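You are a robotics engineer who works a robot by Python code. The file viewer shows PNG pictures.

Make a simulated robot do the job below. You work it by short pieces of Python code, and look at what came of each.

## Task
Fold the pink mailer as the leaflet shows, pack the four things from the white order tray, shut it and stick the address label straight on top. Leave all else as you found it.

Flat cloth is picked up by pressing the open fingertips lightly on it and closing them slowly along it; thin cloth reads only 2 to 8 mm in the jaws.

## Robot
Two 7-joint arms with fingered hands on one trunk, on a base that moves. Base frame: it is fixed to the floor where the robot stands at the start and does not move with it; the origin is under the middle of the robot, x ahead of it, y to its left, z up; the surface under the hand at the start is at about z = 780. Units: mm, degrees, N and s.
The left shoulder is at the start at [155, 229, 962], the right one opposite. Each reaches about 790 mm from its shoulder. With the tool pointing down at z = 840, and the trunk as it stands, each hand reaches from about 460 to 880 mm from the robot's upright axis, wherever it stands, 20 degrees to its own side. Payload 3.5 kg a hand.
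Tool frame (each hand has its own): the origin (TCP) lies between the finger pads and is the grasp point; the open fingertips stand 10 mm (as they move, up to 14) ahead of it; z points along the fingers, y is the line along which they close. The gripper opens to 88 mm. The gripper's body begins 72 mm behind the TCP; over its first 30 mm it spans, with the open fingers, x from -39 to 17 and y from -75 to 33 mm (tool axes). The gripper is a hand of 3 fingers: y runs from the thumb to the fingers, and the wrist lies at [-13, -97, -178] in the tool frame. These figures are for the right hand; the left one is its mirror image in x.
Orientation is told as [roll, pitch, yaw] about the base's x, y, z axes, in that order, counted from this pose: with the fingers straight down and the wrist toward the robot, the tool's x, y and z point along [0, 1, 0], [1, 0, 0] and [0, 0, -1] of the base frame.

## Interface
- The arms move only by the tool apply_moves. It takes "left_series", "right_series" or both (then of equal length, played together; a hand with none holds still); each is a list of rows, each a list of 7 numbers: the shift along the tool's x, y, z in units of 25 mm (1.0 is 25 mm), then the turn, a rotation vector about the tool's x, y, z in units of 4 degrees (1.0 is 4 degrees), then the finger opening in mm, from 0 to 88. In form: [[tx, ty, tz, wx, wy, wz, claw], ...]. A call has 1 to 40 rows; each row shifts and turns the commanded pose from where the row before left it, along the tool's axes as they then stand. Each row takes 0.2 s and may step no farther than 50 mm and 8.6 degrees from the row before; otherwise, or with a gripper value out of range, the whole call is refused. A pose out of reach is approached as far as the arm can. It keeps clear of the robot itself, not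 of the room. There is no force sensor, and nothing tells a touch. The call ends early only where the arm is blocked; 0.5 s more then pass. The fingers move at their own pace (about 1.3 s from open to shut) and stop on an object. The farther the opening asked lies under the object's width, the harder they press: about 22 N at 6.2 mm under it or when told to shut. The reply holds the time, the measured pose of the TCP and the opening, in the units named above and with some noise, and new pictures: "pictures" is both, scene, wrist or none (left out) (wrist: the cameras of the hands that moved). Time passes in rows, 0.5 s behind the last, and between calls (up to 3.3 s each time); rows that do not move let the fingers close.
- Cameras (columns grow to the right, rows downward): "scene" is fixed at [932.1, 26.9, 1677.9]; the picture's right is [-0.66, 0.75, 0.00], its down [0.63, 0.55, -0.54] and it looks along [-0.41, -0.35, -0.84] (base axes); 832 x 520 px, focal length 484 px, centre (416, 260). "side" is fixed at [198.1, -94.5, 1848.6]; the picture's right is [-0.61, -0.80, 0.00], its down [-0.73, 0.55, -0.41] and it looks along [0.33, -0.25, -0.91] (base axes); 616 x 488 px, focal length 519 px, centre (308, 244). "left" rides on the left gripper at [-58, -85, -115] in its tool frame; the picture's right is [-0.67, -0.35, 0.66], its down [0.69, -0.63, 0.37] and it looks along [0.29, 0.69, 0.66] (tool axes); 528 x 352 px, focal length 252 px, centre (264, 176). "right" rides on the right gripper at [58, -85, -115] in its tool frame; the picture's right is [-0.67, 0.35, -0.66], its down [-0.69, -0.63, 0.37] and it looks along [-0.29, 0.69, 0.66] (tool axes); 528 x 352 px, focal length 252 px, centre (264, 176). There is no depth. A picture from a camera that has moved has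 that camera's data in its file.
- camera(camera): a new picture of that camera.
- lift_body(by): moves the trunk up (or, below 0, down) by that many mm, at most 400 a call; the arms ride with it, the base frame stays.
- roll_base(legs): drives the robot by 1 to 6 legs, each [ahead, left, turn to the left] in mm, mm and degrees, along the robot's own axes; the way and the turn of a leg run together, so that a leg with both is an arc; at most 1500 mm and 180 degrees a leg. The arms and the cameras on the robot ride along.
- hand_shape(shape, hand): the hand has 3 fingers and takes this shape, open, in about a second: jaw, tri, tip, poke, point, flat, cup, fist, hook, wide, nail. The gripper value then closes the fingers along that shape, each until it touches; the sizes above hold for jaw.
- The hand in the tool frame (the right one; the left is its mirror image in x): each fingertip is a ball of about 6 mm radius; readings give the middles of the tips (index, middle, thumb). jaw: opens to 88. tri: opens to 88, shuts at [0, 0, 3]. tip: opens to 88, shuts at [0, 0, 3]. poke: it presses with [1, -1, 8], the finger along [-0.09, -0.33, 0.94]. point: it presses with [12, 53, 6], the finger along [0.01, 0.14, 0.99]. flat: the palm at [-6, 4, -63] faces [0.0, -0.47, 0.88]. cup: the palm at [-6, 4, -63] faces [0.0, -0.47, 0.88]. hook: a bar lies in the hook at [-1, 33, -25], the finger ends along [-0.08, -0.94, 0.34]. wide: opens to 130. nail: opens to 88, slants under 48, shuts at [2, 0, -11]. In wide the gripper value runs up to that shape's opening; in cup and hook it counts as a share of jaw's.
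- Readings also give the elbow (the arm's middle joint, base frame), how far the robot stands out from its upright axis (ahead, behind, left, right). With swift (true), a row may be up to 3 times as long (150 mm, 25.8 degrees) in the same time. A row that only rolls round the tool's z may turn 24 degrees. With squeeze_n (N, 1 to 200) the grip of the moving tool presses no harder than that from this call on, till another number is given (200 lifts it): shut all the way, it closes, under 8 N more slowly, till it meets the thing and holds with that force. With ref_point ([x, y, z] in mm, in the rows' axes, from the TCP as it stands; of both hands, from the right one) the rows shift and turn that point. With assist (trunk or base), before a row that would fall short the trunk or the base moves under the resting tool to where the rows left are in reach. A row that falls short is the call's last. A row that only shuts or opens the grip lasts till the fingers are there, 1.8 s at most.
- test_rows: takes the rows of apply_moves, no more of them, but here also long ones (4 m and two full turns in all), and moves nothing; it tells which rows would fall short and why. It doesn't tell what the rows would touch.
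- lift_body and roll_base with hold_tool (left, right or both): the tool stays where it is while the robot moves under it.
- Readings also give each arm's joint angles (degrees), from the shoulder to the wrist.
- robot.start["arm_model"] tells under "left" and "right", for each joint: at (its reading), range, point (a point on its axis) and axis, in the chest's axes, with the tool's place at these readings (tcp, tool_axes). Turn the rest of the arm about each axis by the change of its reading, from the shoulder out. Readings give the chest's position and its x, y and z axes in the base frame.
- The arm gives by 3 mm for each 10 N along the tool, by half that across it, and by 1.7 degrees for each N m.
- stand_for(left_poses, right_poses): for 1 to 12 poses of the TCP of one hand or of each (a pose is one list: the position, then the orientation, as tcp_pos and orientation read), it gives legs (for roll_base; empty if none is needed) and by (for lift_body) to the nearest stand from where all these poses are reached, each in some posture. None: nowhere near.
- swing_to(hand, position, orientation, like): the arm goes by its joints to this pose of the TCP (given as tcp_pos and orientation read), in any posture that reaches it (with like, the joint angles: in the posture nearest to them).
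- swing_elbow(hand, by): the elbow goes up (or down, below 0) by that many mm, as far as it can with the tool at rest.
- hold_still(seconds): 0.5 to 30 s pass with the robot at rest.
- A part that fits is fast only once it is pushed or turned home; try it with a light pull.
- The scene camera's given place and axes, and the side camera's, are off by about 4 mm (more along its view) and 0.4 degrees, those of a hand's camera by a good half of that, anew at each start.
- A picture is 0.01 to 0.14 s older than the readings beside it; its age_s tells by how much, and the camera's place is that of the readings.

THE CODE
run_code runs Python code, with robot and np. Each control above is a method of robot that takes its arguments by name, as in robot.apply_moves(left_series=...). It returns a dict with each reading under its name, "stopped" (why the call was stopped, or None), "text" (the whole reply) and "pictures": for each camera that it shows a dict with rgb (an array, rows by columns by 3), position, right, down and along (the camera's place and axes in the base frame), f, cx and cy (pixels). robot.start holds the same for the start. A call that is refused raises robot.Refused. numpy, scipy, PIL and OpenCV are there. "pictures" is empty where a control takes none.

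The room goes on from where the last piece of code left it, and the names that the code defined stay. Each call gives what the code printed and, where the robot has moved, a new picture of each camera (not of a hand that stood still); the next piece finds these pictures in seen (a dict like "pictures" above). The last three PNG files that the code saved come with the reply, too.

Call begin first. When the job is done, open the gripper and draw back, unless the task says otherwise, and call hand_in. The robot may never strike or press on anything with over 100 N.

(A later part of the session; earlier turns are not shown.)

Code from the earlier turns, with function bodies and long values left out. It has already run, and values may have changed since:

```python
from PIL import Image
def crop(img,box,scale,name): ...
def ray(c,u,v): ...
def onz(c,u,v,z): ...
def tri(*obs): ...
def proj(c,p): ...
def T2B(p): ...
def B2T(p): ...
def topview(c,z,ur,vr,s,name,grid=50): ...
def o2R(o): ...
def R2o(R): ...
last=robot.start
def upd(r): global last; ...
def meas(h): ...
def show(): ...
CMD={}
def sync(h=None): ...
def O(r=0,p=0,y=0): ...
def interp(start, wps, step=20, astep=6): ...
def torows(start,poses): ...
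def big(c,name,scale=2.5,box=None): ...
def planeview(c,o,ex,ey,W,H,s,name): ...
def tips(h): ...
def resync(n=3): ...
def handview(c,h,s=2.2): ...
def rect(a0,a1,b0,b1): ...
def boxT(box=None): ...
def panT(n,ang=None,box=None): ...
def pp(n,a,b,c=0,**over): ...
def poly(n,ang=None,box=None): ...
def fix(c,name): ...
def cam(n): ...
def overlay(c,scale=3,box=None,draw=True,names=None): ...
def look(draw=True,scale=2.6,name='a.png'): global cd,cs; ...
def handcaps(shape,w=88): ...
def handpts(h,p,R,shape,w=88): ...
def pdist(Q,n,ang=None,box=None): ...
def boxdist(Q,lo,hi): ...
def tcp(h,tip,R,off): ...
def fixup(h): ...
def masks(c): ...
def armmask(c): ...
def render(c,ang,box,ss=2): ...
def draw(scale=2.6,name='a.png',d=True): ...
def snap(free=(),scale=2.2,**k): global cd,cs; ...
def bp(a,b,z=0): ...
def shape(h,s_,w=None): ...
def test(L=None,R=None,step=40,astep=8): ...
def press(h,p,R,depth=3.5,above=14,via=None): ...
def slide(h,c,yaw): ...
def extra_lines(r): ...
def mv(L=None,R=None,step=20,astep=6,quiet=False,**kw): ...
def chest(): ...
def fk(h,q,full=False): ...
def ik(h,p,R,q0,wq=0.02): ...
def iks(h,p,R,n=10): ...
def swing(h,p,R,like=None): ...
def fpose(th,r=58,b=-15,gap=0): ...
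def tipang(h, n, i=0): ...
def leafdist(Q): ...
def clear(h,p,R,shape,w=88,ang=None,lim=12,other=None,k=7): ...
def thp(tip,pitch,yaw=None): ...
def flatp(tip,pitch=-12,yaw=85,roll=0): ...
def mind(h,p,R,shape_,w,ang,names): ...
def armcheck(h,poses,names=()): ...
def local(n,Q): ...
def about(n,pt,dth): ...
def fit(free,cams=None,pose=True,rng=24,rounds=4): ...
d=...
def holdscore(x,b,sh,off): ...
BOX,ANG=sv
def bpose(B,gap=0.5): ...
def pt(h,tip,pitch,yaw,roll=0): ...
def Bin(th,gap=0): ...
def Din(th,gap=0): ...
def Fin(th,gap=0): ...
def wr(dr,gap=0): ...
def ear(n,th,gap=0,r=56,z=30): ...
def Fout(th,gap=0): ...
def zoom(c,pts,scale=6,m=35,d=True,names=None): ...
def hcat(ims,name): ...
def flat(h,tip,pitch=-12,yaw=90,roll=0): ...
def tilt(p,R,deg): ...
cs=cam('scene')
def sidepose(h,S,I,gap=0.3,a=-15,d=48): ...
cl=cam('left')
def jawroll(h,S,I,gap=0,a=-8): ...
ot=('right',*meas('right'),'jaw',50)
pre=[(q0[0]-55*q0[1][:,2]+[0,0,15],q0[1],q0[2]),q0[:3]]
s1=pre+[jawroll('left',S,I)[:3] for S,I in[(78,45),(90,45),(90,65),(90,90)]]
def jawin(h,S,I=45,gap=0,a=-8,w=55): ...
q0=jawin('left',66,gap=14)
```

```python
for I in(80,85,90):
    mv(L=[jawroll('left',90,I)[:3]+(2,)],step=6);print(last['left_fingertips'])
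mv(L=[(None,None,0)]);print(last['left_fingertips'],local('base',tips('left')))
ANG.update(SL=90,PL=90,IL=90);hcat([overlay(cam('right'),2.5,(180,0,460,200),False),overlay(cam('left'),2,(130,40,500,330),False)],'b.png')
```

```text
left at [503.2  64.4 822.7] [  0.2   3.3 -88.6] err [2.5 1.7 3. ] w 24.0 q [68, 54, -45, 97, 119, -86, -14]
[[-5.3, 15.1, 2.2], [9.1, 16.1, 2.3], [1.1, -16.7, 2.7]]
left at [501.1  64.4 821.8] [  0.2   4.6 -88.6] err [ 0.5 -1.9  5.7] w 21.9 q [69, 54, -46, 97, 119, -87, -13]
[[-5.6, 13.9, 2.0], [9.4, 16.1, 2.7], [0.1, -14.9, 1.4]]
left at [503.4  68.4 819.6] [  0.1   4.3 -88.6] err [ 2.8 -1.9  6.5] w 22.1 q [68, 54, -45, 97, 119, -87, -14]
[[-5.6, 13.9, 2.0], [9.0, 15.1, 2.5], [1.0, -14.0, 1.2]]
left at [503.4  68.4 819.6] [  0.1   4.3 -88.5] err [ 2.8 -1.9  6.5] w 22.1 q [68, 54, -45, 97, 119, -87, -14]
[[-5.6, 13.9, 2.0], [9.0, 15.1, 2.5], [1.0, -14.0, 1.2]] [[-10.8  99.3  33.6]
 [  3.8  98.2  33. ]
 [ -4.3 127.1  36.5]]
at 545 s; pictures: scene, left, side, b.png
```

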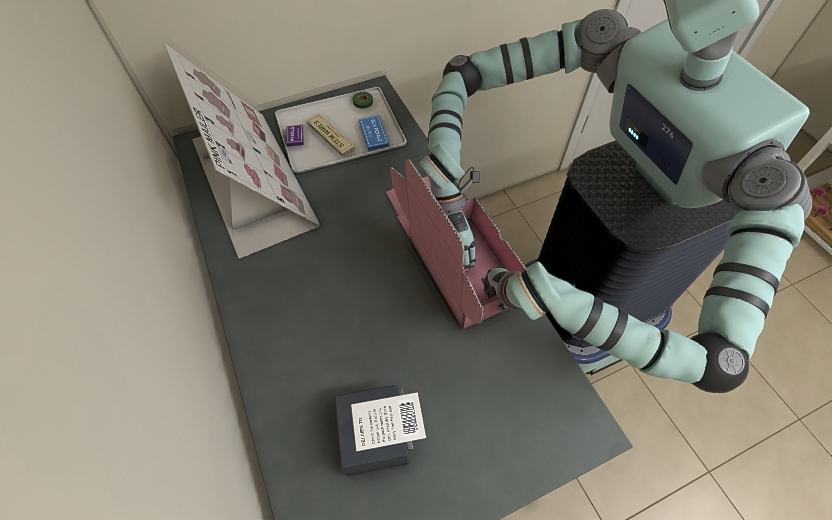

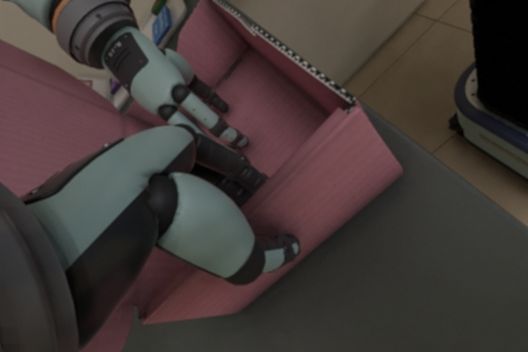

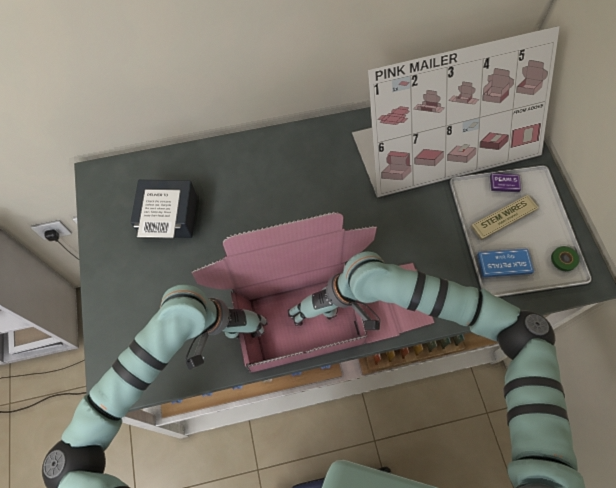

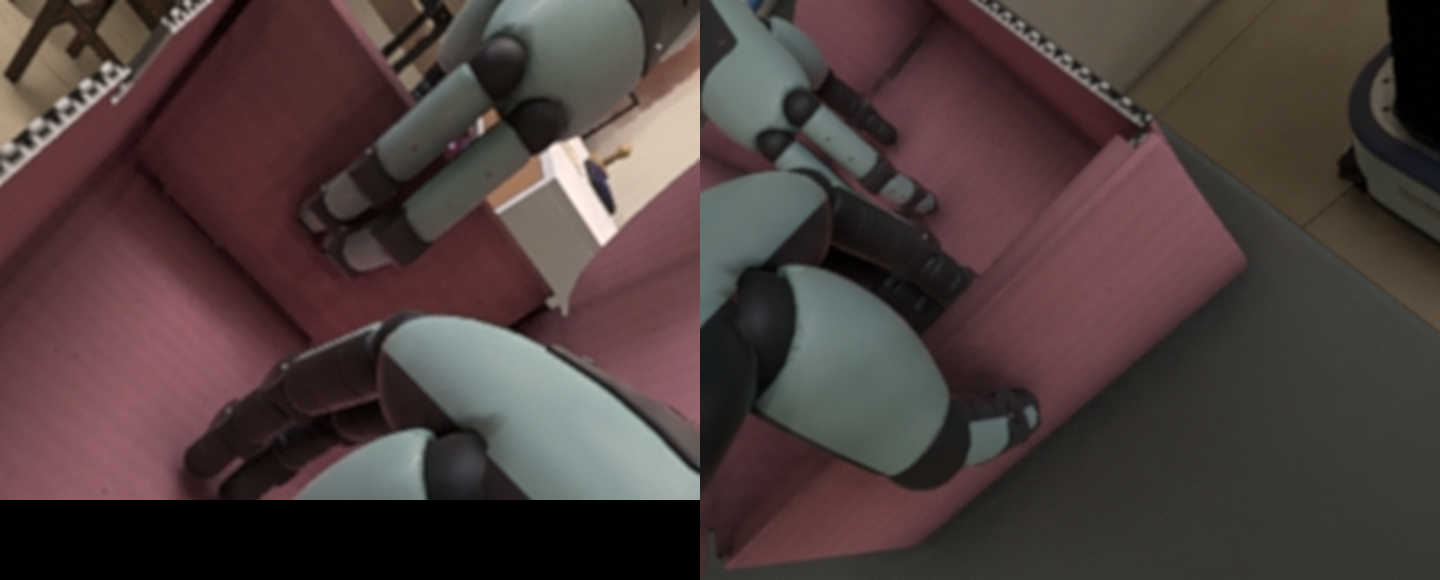

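```python
print(clear('left',*meas('left'),'jaw',17,ang={'PL':86,'IL':86},lim=8))
mv(L=[(CMD['left'][0]+[0,0,7],)],step=3);print(last['left_fingertips'],local('base',tips('left')))
upd(robot.hold_still(seconds=0.6));print(last['left_width'])
cr=cam('right');cl=cam('left');ANG.update(PL=86,IL=86)
hcat([overlay(cr,4,(190,10,380,160),False),overlay(cr,4,(190,10,380,160),True,['base','IL'])],'a.png')
hcat([overlay(cl,5,(280,70,420,200),False),overlay(cl,5,(280,70,420,200),True,['SL','PL','IL','F'])],'b.png')
```

```text
IL/mid2:-0.1 IL/idx2:0.0 SL/thb2:1.3 IL/idx1:2.6 SL/thb1:2.6 SL/thb0:4.5 IL/mid1:5.3
left at [502.2  68.1 820.9] [ -0.1   4.4 -88.7] err [ 1.6 -2.2  0.8] w 21.3 q [69, 54, -46, 97, 120, -87, -13]
[[-4.8, 14.6, 1.6], [9.0, 15.1, 2.5], [-0.2, -14.0, 0.9]] [[-11.2  98.3  35.2]
 [  2.6  97.9  34.2]
 [ -6.6 126.8  38.1]]
21.0
at 546 s; pictures: scene, side, a.png, b.png
```

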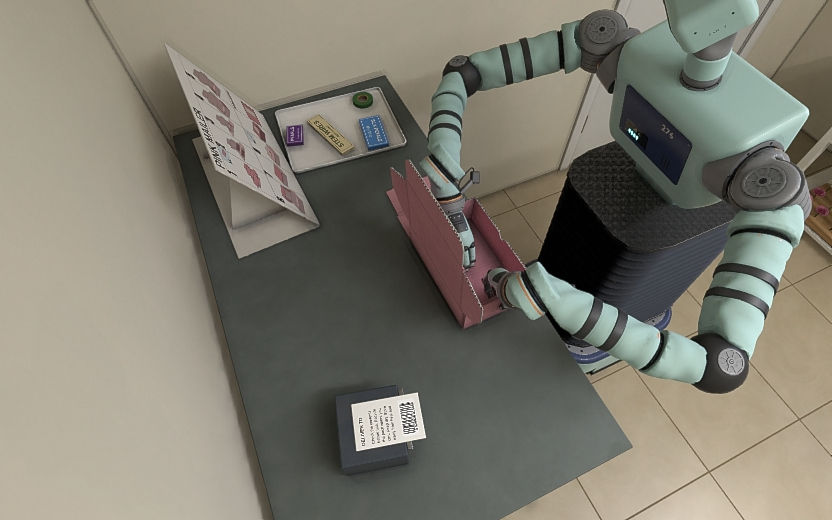

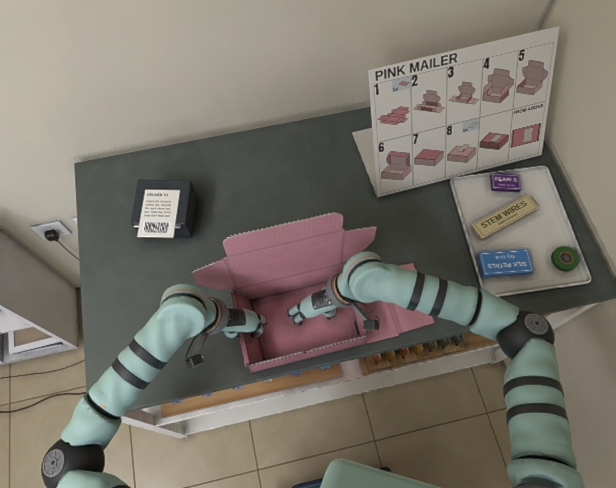

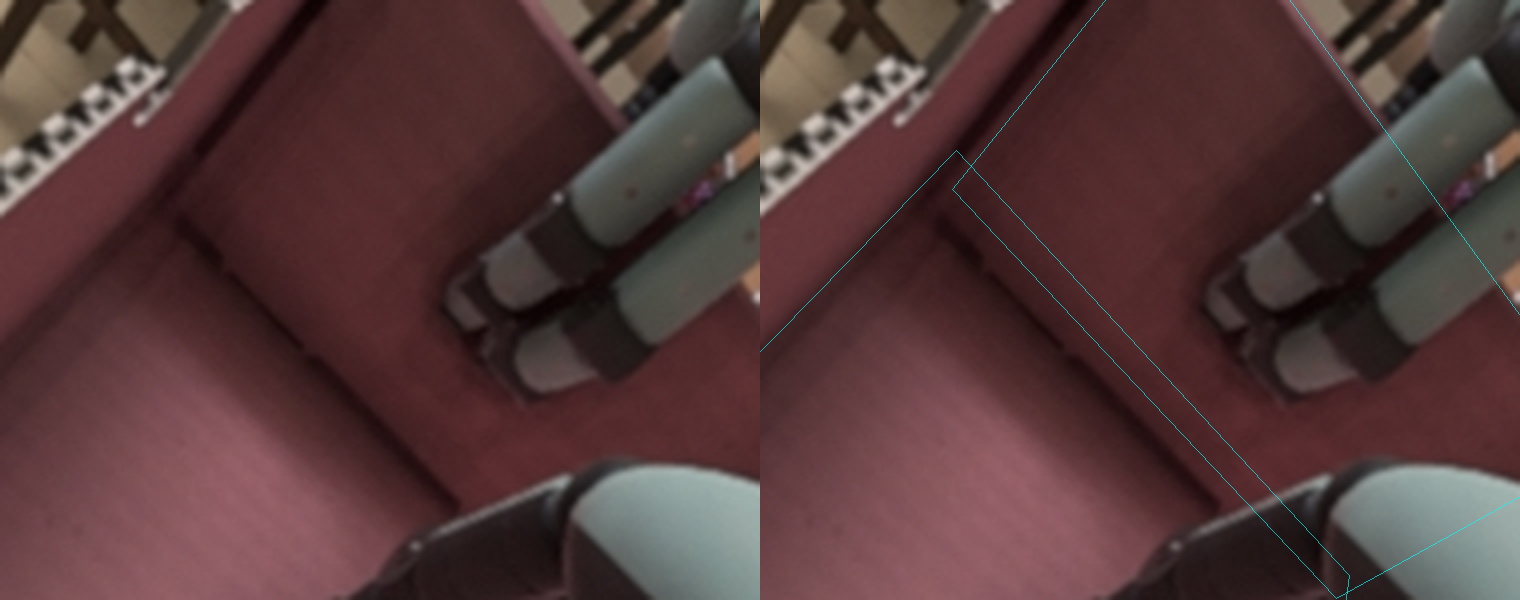

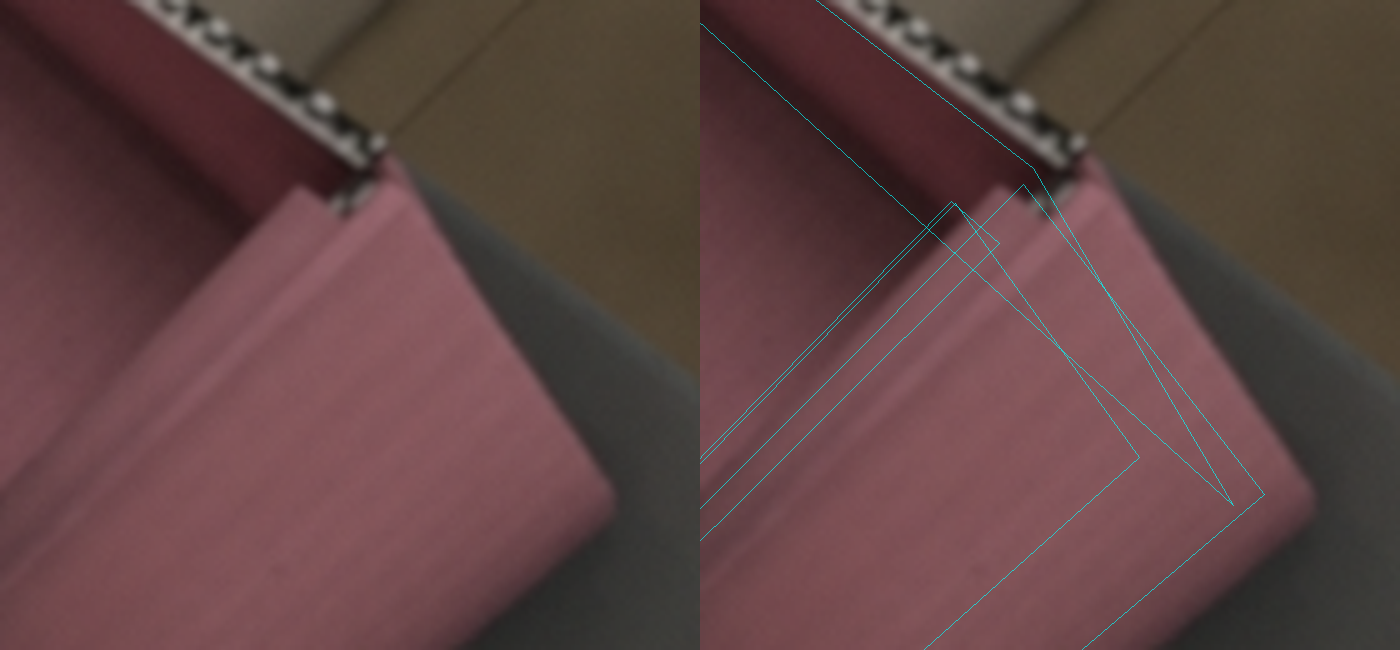

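```python
p_,R_,_=CMD['left'];c_=p_+2.5*R_[:,2]
for pit,dz in[(0,1),(-5,2),(-10,3),(-10,5)]:
    R2=O(0,pit,-90+BOX['yaw']);mv(L=[(c_-2.5*R2[:,2]+[0,0,dz],R2,0,2)],quiet=True);upd(robot.hold_still(seconds=0.6))
    print(pit,last['left_width'],last['left_fingertips'],(meas('left')[0]-CMD['left'][0]).round(1),tips('right')[:,2].round(1))
cr=cam('right');cl=cam('left')
hcat([overlay(cr,4,(190,10,380,160),False),overlay(cl,4,(250,60,440,210),False)],'a.png')
```

```text
0 20.7 [[-4.6, 15.5, 1.9], [9.0, 15.1, 2.5], [0.0, -13.3, 1.0]] [ 1.8 -1.7  0.7] [790.4 790.4 790.6]
-5 18.0 [[-2.9, 13.0, 2.5], [8.3, 14.4, 1.5], [0.8, -11.7, 1.1]] [ 2.2 -0.1  1.1] [790.4 790.4 790.6]
-10 17.6 [[-1.7, 11.7, 3.3], [8.7, 12.7, 2.1], [0.8, -11.7, 1.1]] [1.2 0.6 0.5] [790.5 790.5 790.7]
-10 12.7 [[-4.8, 10.6, 2.7], [9.3, 10.7, 2.2], [0.2, -12.4, 1.9]] [ 2.2  0.6 -0.4] [790.5 790.5 790.5]
at 552 s; pictures: scene, left, side, a.png
```

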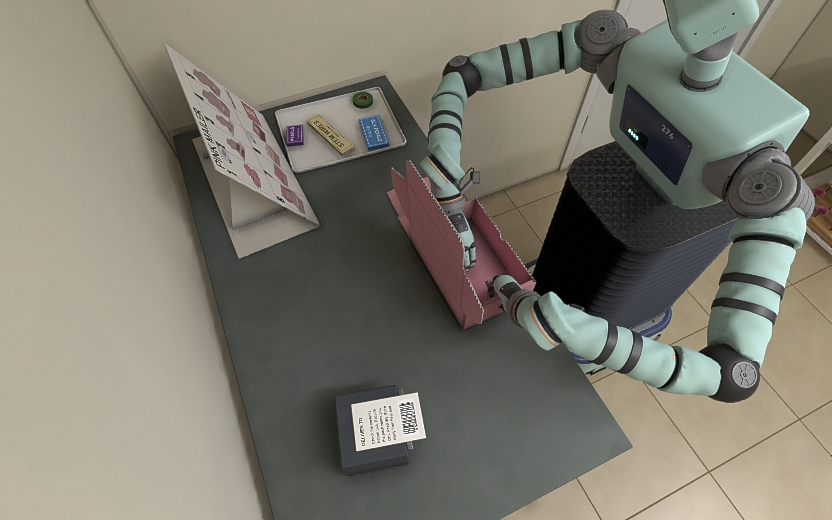

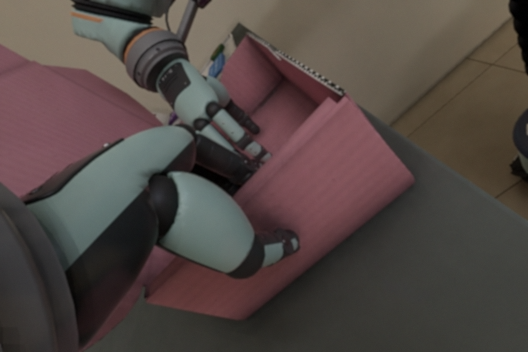

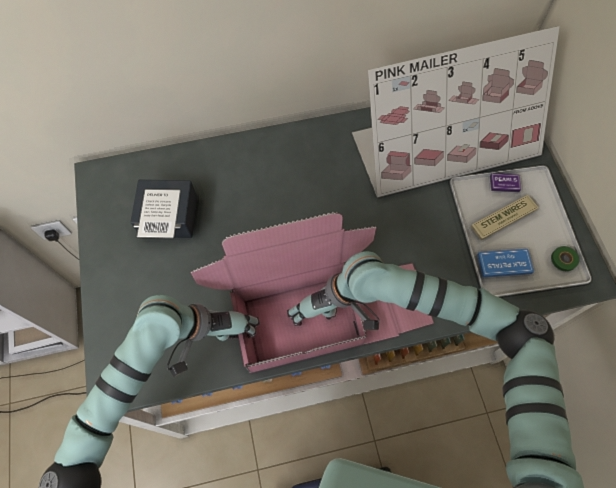

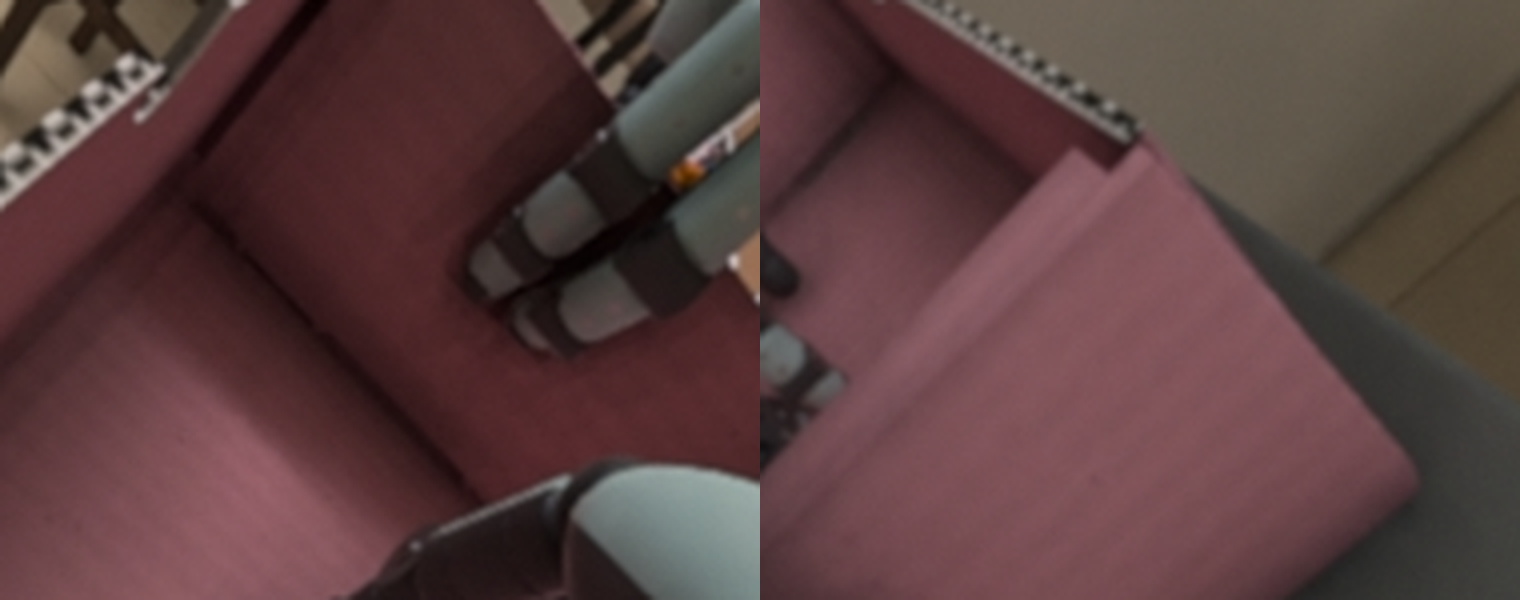

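```python
def onbase(c,px,py,z=783): return local('base',B2T(onz(c,px,py,z)))[0]
for x,y in[(243,252),(318,337),(190,200),(470,490)]: print(onbase(cr,190+x/4,10+y/4))
print('before',onbase(cr,190+225/4,10+272/4),onbase(cr,190+305/4,10+357/4))
print(local('base',tips('left')))
cd=cam('side');hcat([zoom(cd,poly('SL'),8,22,False)[0],zoom(cd,poly('SL'),8,22)[0]],'a.png')
```

```text
[-53.5 103.2   0. ]
[-28.4 101.5   0. ]
[-69.2 102.    0. ]
[ 26.5 104.1   0. ]
before [-54.   91.8   0. ] [-28.8  91.3   0. ]
[[-10.5 105.2  40.8]
 [  3.6 105.3  41.3]
 [ -5.7 128.1  37.7]]
at 552 s; pictures: a.png
```

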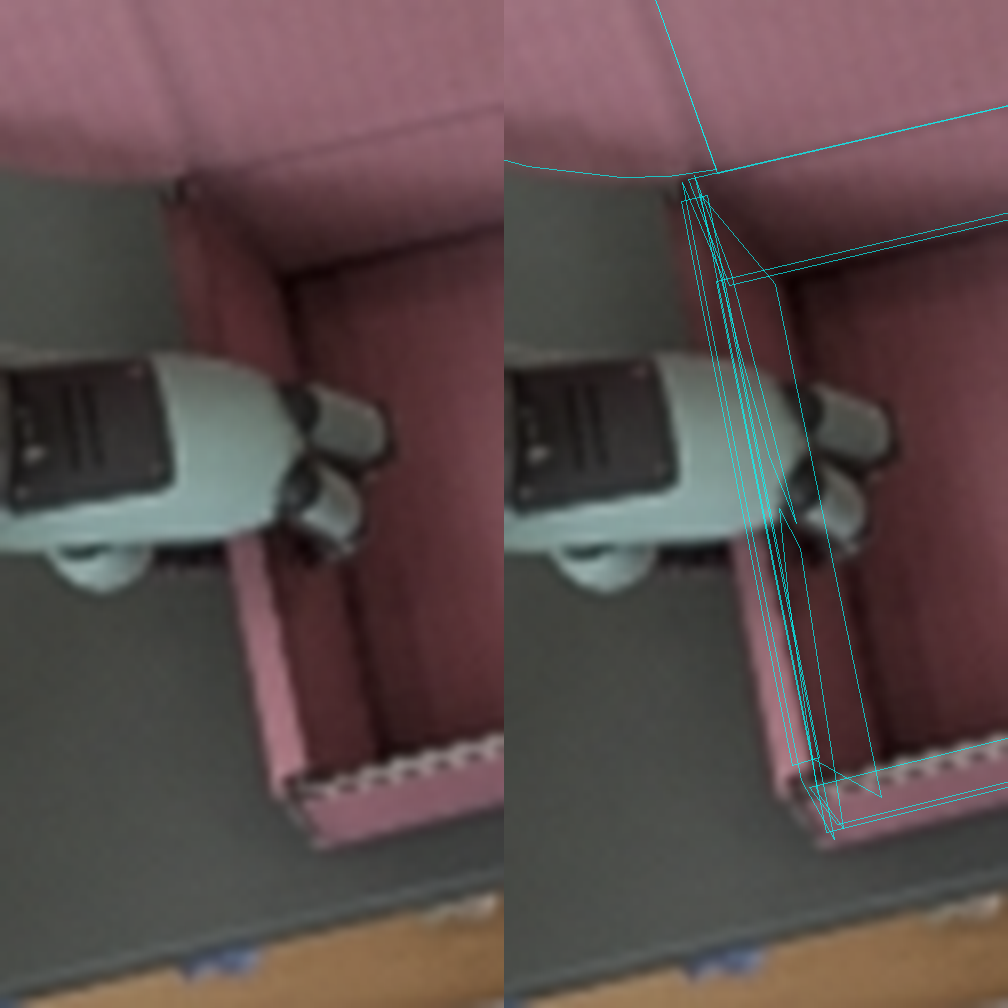

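```python
def ratchet(h,z=32,b=114.5,a=-6,pits=((2,1),(-3,2),(-8,3),(-13,5)),wo=24):
    k=h[0].upper();s_=1 if h=='left' else -1
    def P_(pit,dz,w): R2=O(0,pit,-s_*90+BOX['yaw']);return (bp(a,s_*b,z+dz)-2.5*R2[:,2],R2,w,2)
    mv(**{k:[(None,None,wo)]},quiet=True);mv(**{k:[P_(6,0,wo)]},step=5,quiet=True);mv(**{k:[(None,None,0)]},quiet=True)
    print('shut',last[h+'_width'],local('base',tips(h)).tolist(),(meas(h)[0]-CMD[h][0]).round(1))
    for pit,dz in pits:
        mv(**{k:[P_(pit,dz,0)]},quiet=True);upd(robot.hold_still(seconds=0.5))
        print(pit,last[h+'_width'],local('base',tips(h)).tolist(),(meas(h)[0]-CMD[h][0]).round(1))
ratchet('left')
cr=cam('right');cl=cam('left')
hcat([overlay(cr,4,(190,10,380,160),False),overlay(cl,4,(250,60,440,210),False)],'a.png')
```

```text
shut 11.5 [[-7.2, 109.8, 32.0], [6.6, 108.9, 32.6], [-3.0, 126.4, 33.9]] [ 3.2  3.2 -0.5]
2 8.5 [[-8.2, 109.1, 33.6], [5.4, 109.0, 33.5], [-4.0, 125.1, 35.2]] [2.1 1.7 0.5]
-3 8.3 [[-4.6, 109.4, 34.0], [5.7, 108.9, 33.3], [-1.2, 125.5, 34.0]] [ 2.5  1.5 -1.3]
-8 7.4 [[-3.0, 109.0, 35.7], [9.5, 107.7, 35.6], [0.3, 125.1, 34.3]] [ 4.   1.  -1.2]
-13 7.2 [[-3.7, 110.0, 38.2], [8.8, 108.7, 38.3], [0.3, 125.3, 35.3]] [ 3.3  1.8 -1.2]
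at 561 s; pictures: scene, left, side, a.png
```

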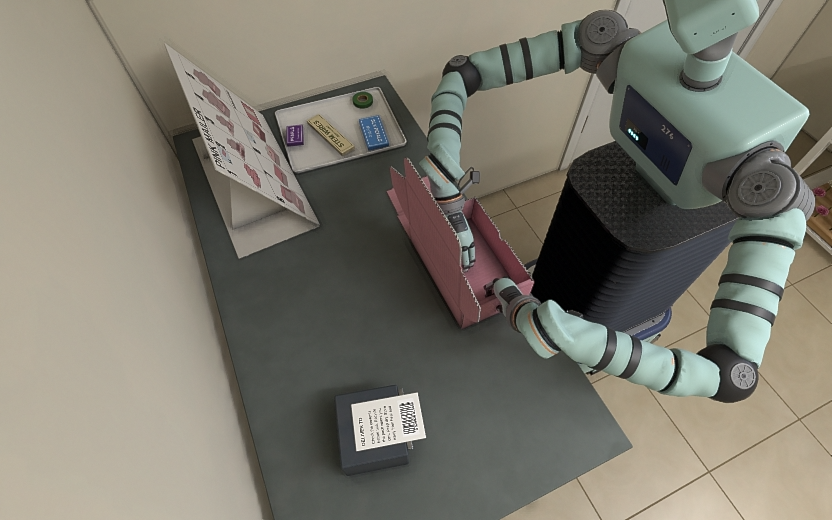

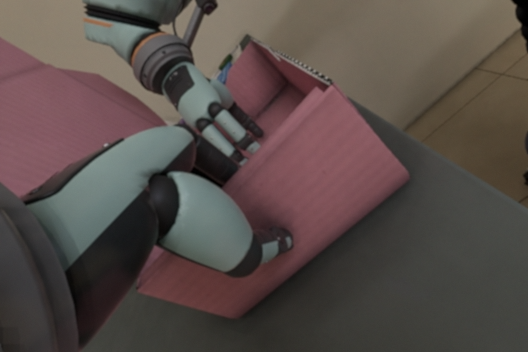

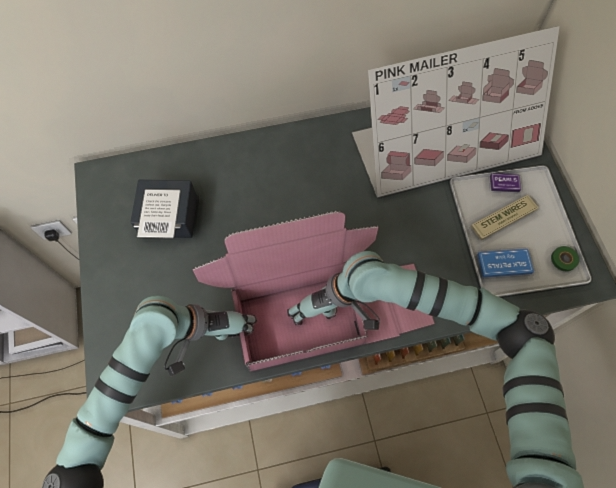

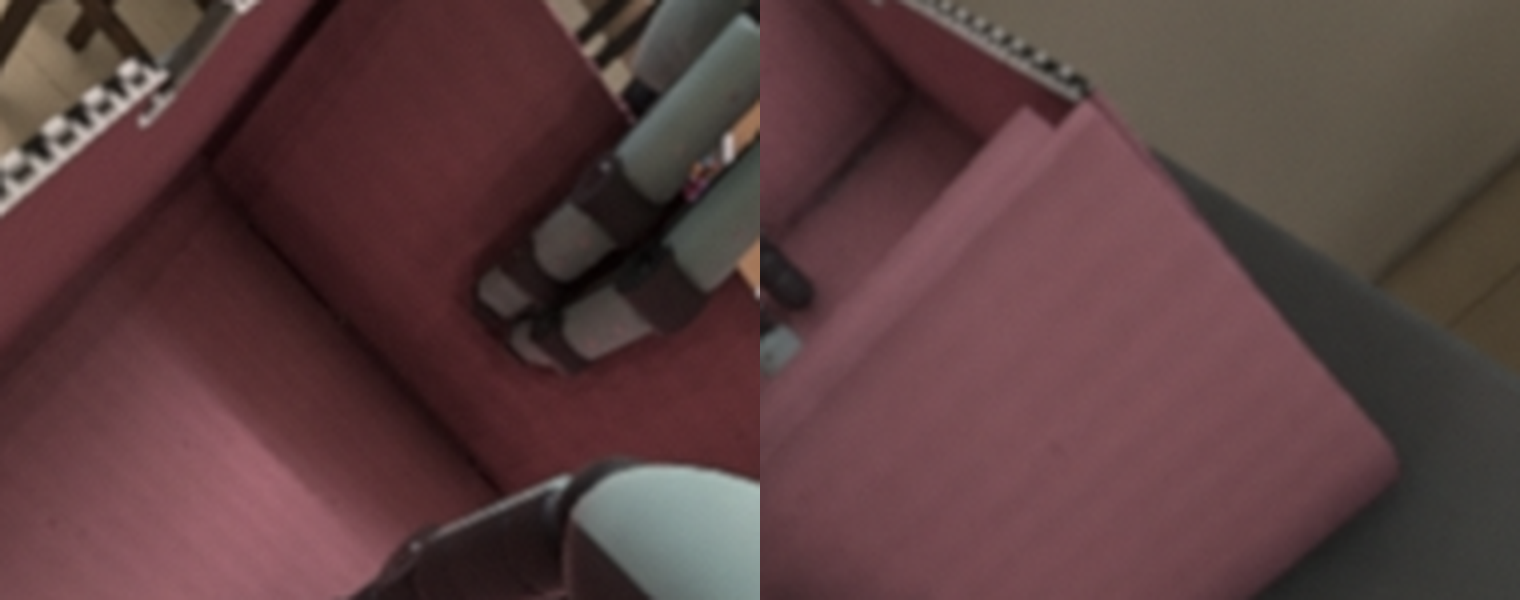

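```python
print([onbase(cr,190+x/4,10+y/4).tolist() for x,y in[(250,222),(340,320),(480,465)]])
mv(L=[(None,None,34)],quiet=True)
mv(L=[(CMD['left'][0]+[0,3,30],),(CMD['left'][0]+[0,10,75],O(0,-5,-88)),(CMD['left'][0]+[-10,90,110],O(0,-5,-80))],step=12)
upd(robot.hold_still(seconds=2))
ANG.update(SL=90,PL=90,IL=90);snap(['F','B'],rng=4,scale=2.2)
cr=cam('right');cl=cam('left');hcat([overlay(cr,4,(190,10,380,160),False),overlay(cl,3,(240,40,480,240),False)],'b.png')
```

```text
[[-54.4, 114.5, 0.0], [-23.6, 114.1, 0.0], [29.7, 116.1, 0.0]]
left at [494.9 163.  932.1] [  0.2  -4.7 -79.9] err [ 2.3  2.6 -0.3] w 33.2 q [65, 74, -32, 101, 139, -87, -15]
fit 5021 {'u': 512.3, 'v': -44.2, 'yaw': 1.3, 'F': 87.0, 'B': 87.1}
at 568 s; pictures: scene, left, side, a.png, b.png
```

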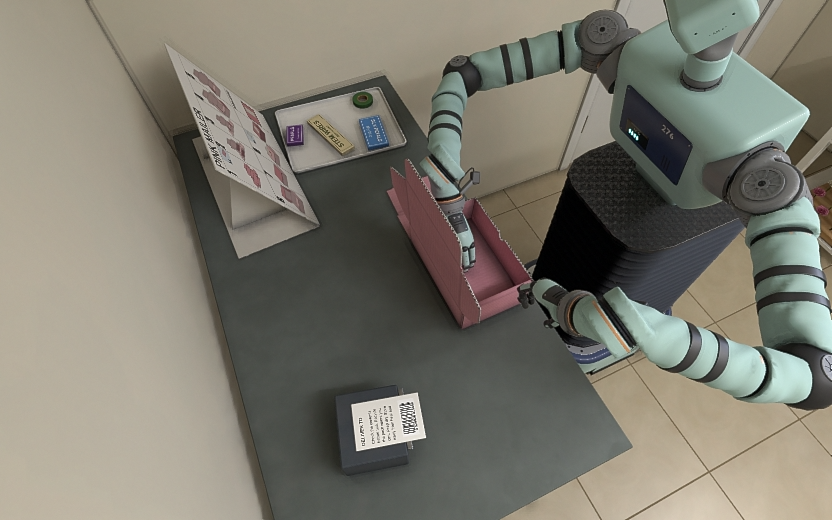

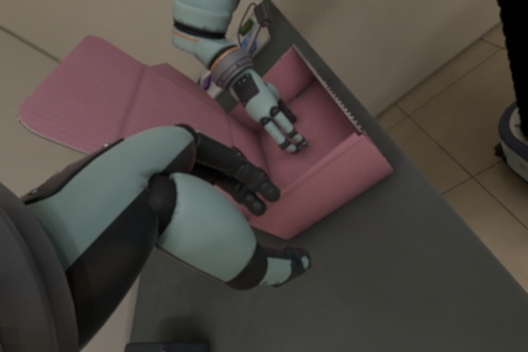

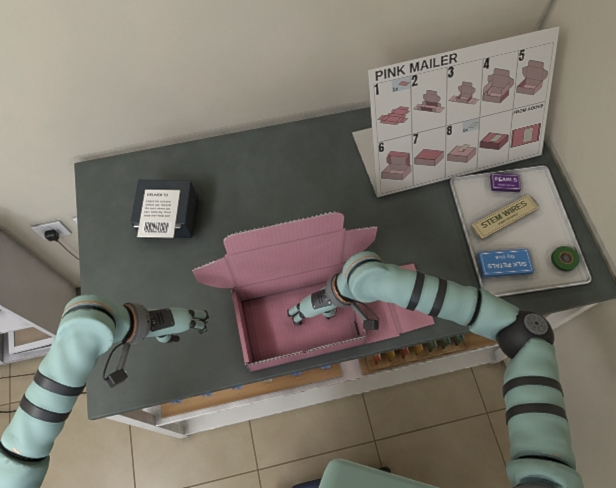

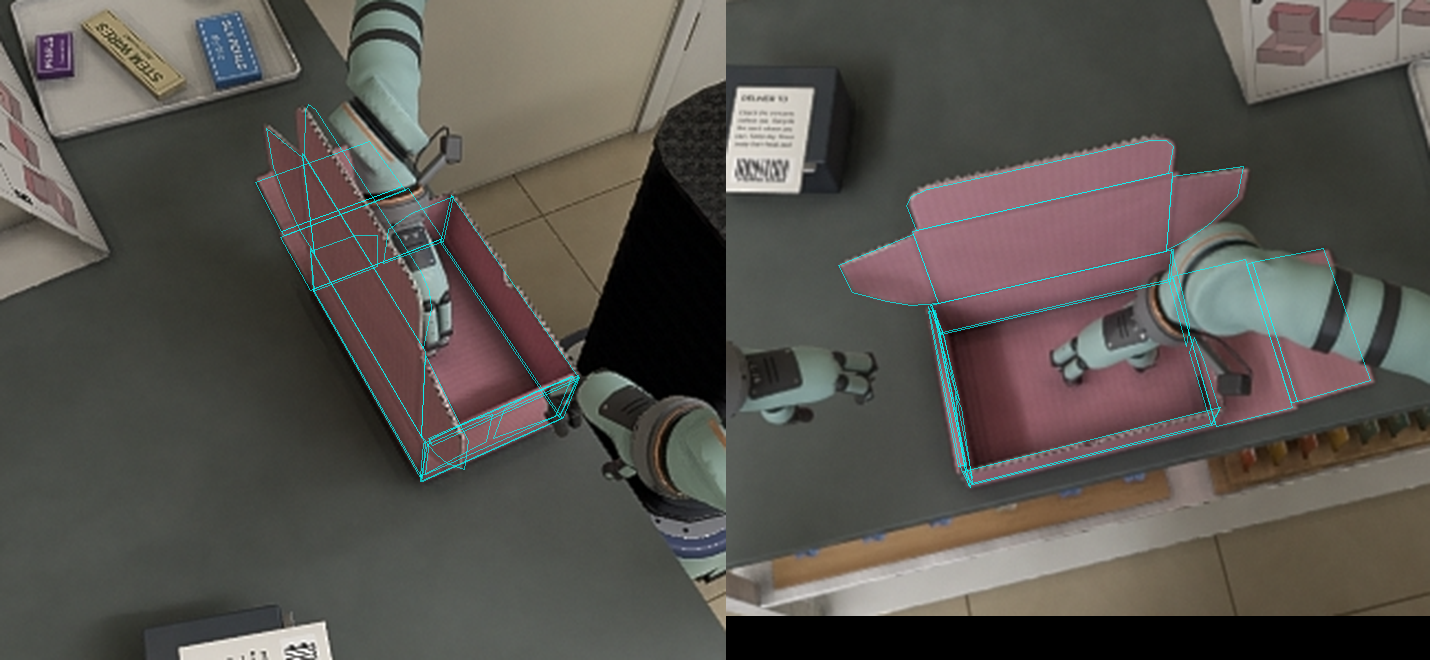

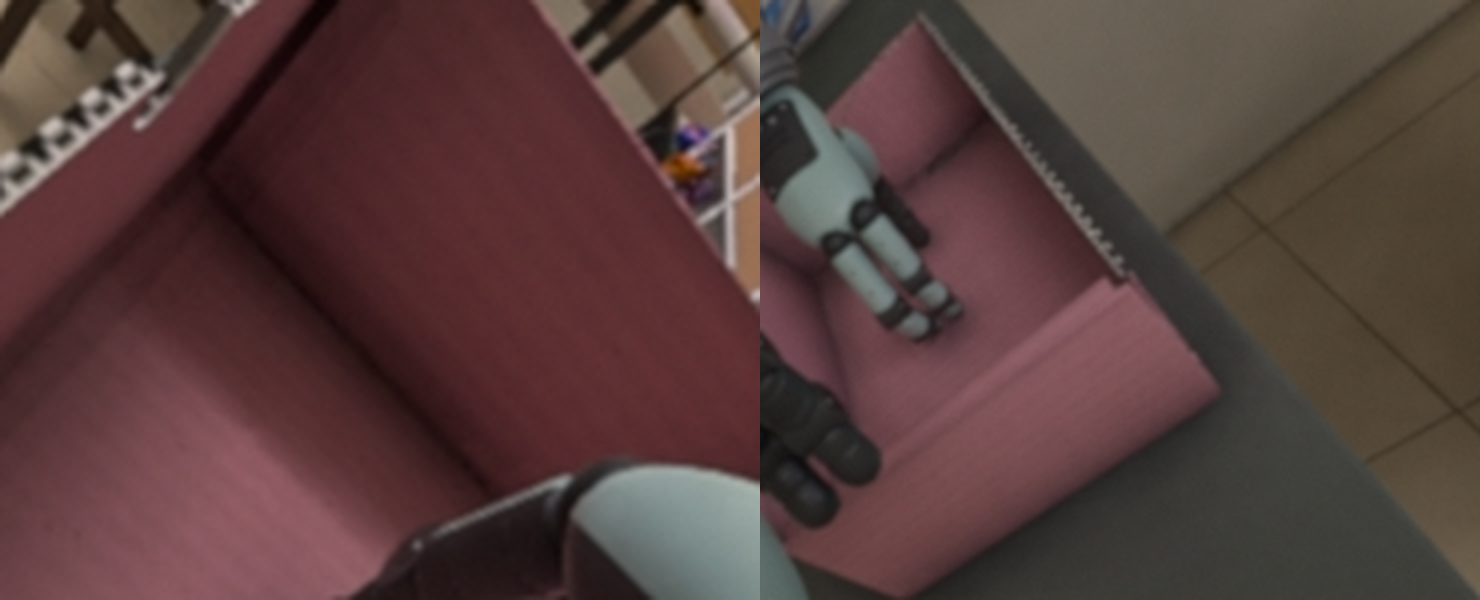

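```python
import inspect
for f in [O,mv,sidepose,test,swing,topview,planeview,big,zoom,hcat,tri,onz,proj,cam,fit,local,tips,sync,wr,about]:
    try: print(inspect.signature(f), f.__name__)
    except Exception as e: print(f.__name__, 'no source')
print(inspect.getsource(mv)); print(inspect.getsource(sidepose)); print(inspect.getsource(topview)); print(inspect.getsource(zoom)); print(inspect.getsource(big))
look(False,2.4,'a.png')
big(cs,'b.png') if False else None
Image.fromarray(cs['rgb']).resize((1664,1040),Image.LANCZOS).save('b.png')
Image.fromarray(cd['rgb']).resize((1232,976),Image.LANCZOS).save('c.png')
```

```text
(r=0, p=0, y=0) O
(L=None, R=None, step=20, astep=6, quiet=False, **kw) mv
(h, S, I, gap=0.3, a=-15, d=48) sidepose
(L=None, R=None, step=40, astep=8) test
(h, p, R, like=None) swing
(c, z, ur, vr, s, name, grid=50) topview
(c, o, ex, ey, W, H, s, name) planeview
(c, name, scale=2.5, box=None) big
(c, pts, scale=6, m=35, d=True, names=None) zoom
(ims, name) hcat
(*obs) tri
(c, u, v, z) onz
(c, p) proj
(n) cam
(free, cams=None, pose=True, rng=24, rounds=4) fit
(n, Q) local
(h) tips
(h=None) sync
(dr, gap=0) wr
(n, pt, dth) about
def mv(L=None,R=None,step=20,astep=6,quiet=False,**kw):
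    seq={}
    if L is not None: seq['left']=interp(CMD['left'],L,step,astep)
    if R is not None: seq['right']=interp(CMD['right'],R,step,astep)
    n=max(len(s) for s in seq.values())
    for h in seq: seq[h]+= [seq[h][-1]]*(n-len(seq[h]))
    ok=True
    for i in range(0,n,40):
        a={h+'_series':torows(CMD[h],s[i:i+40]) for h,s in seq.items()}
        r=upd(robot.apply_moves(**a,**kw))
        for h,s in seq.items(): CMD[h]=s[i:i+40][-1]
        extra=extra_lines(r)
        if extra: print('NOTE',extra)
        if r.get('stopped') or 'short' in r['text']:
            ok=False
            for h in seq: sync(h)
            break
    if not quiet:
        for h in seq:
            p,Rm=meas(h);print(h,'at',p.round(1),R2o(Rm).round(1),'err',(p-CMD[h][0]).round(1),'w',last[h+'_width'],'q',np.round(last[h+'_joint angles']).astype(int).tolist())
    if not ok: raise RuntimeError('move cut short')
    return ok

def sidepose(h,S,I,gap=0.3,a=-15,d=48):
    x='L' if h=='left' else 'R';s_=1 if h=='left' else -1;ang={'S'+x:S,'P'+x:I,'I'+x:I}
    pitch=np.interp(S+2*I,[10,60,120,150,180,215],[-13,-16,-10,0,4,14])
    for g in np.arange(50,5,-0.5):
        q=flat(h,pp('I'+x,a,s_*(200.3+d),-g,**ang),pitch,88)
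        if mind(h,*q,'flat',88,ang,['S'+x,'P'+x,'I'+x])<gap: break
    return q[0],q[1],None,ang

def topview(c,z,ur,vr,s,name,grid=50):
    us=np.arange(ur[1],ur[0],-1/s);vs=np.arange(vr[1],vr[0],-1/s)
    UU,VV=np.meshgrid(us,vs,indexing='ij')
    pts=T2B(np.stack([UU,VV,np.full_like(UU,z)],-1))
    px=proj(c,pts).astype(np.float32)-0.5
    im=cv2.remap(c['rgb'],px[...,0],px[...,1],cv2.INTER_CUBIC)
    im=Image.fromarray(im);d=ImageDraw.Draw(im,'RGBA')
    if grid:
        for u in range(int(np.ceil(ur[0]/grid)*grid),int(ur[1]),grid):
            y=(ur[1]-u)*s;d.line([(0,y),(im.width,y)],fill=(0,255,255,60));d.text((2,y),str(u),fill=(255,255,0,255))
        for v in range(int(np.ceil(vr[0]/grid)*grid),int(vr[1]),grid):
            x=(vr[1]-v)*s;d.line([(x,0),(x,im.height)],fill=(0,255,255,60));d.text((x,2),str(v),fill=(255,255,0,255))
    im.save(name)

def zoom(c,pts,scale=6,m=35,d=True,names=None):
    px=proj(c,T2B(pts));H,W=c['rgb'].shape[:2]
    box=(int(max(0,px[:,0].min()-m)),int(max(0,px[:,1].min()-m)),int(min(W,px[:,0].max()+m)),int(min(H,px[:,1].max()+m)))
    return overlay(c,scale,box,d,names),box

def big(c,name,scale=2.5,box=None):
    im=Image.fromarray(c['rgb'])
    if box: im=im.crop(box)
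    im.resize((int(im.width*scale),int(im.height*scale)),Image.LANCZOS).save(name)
at 568 s; pictures: a.png, b.png, c.png
```

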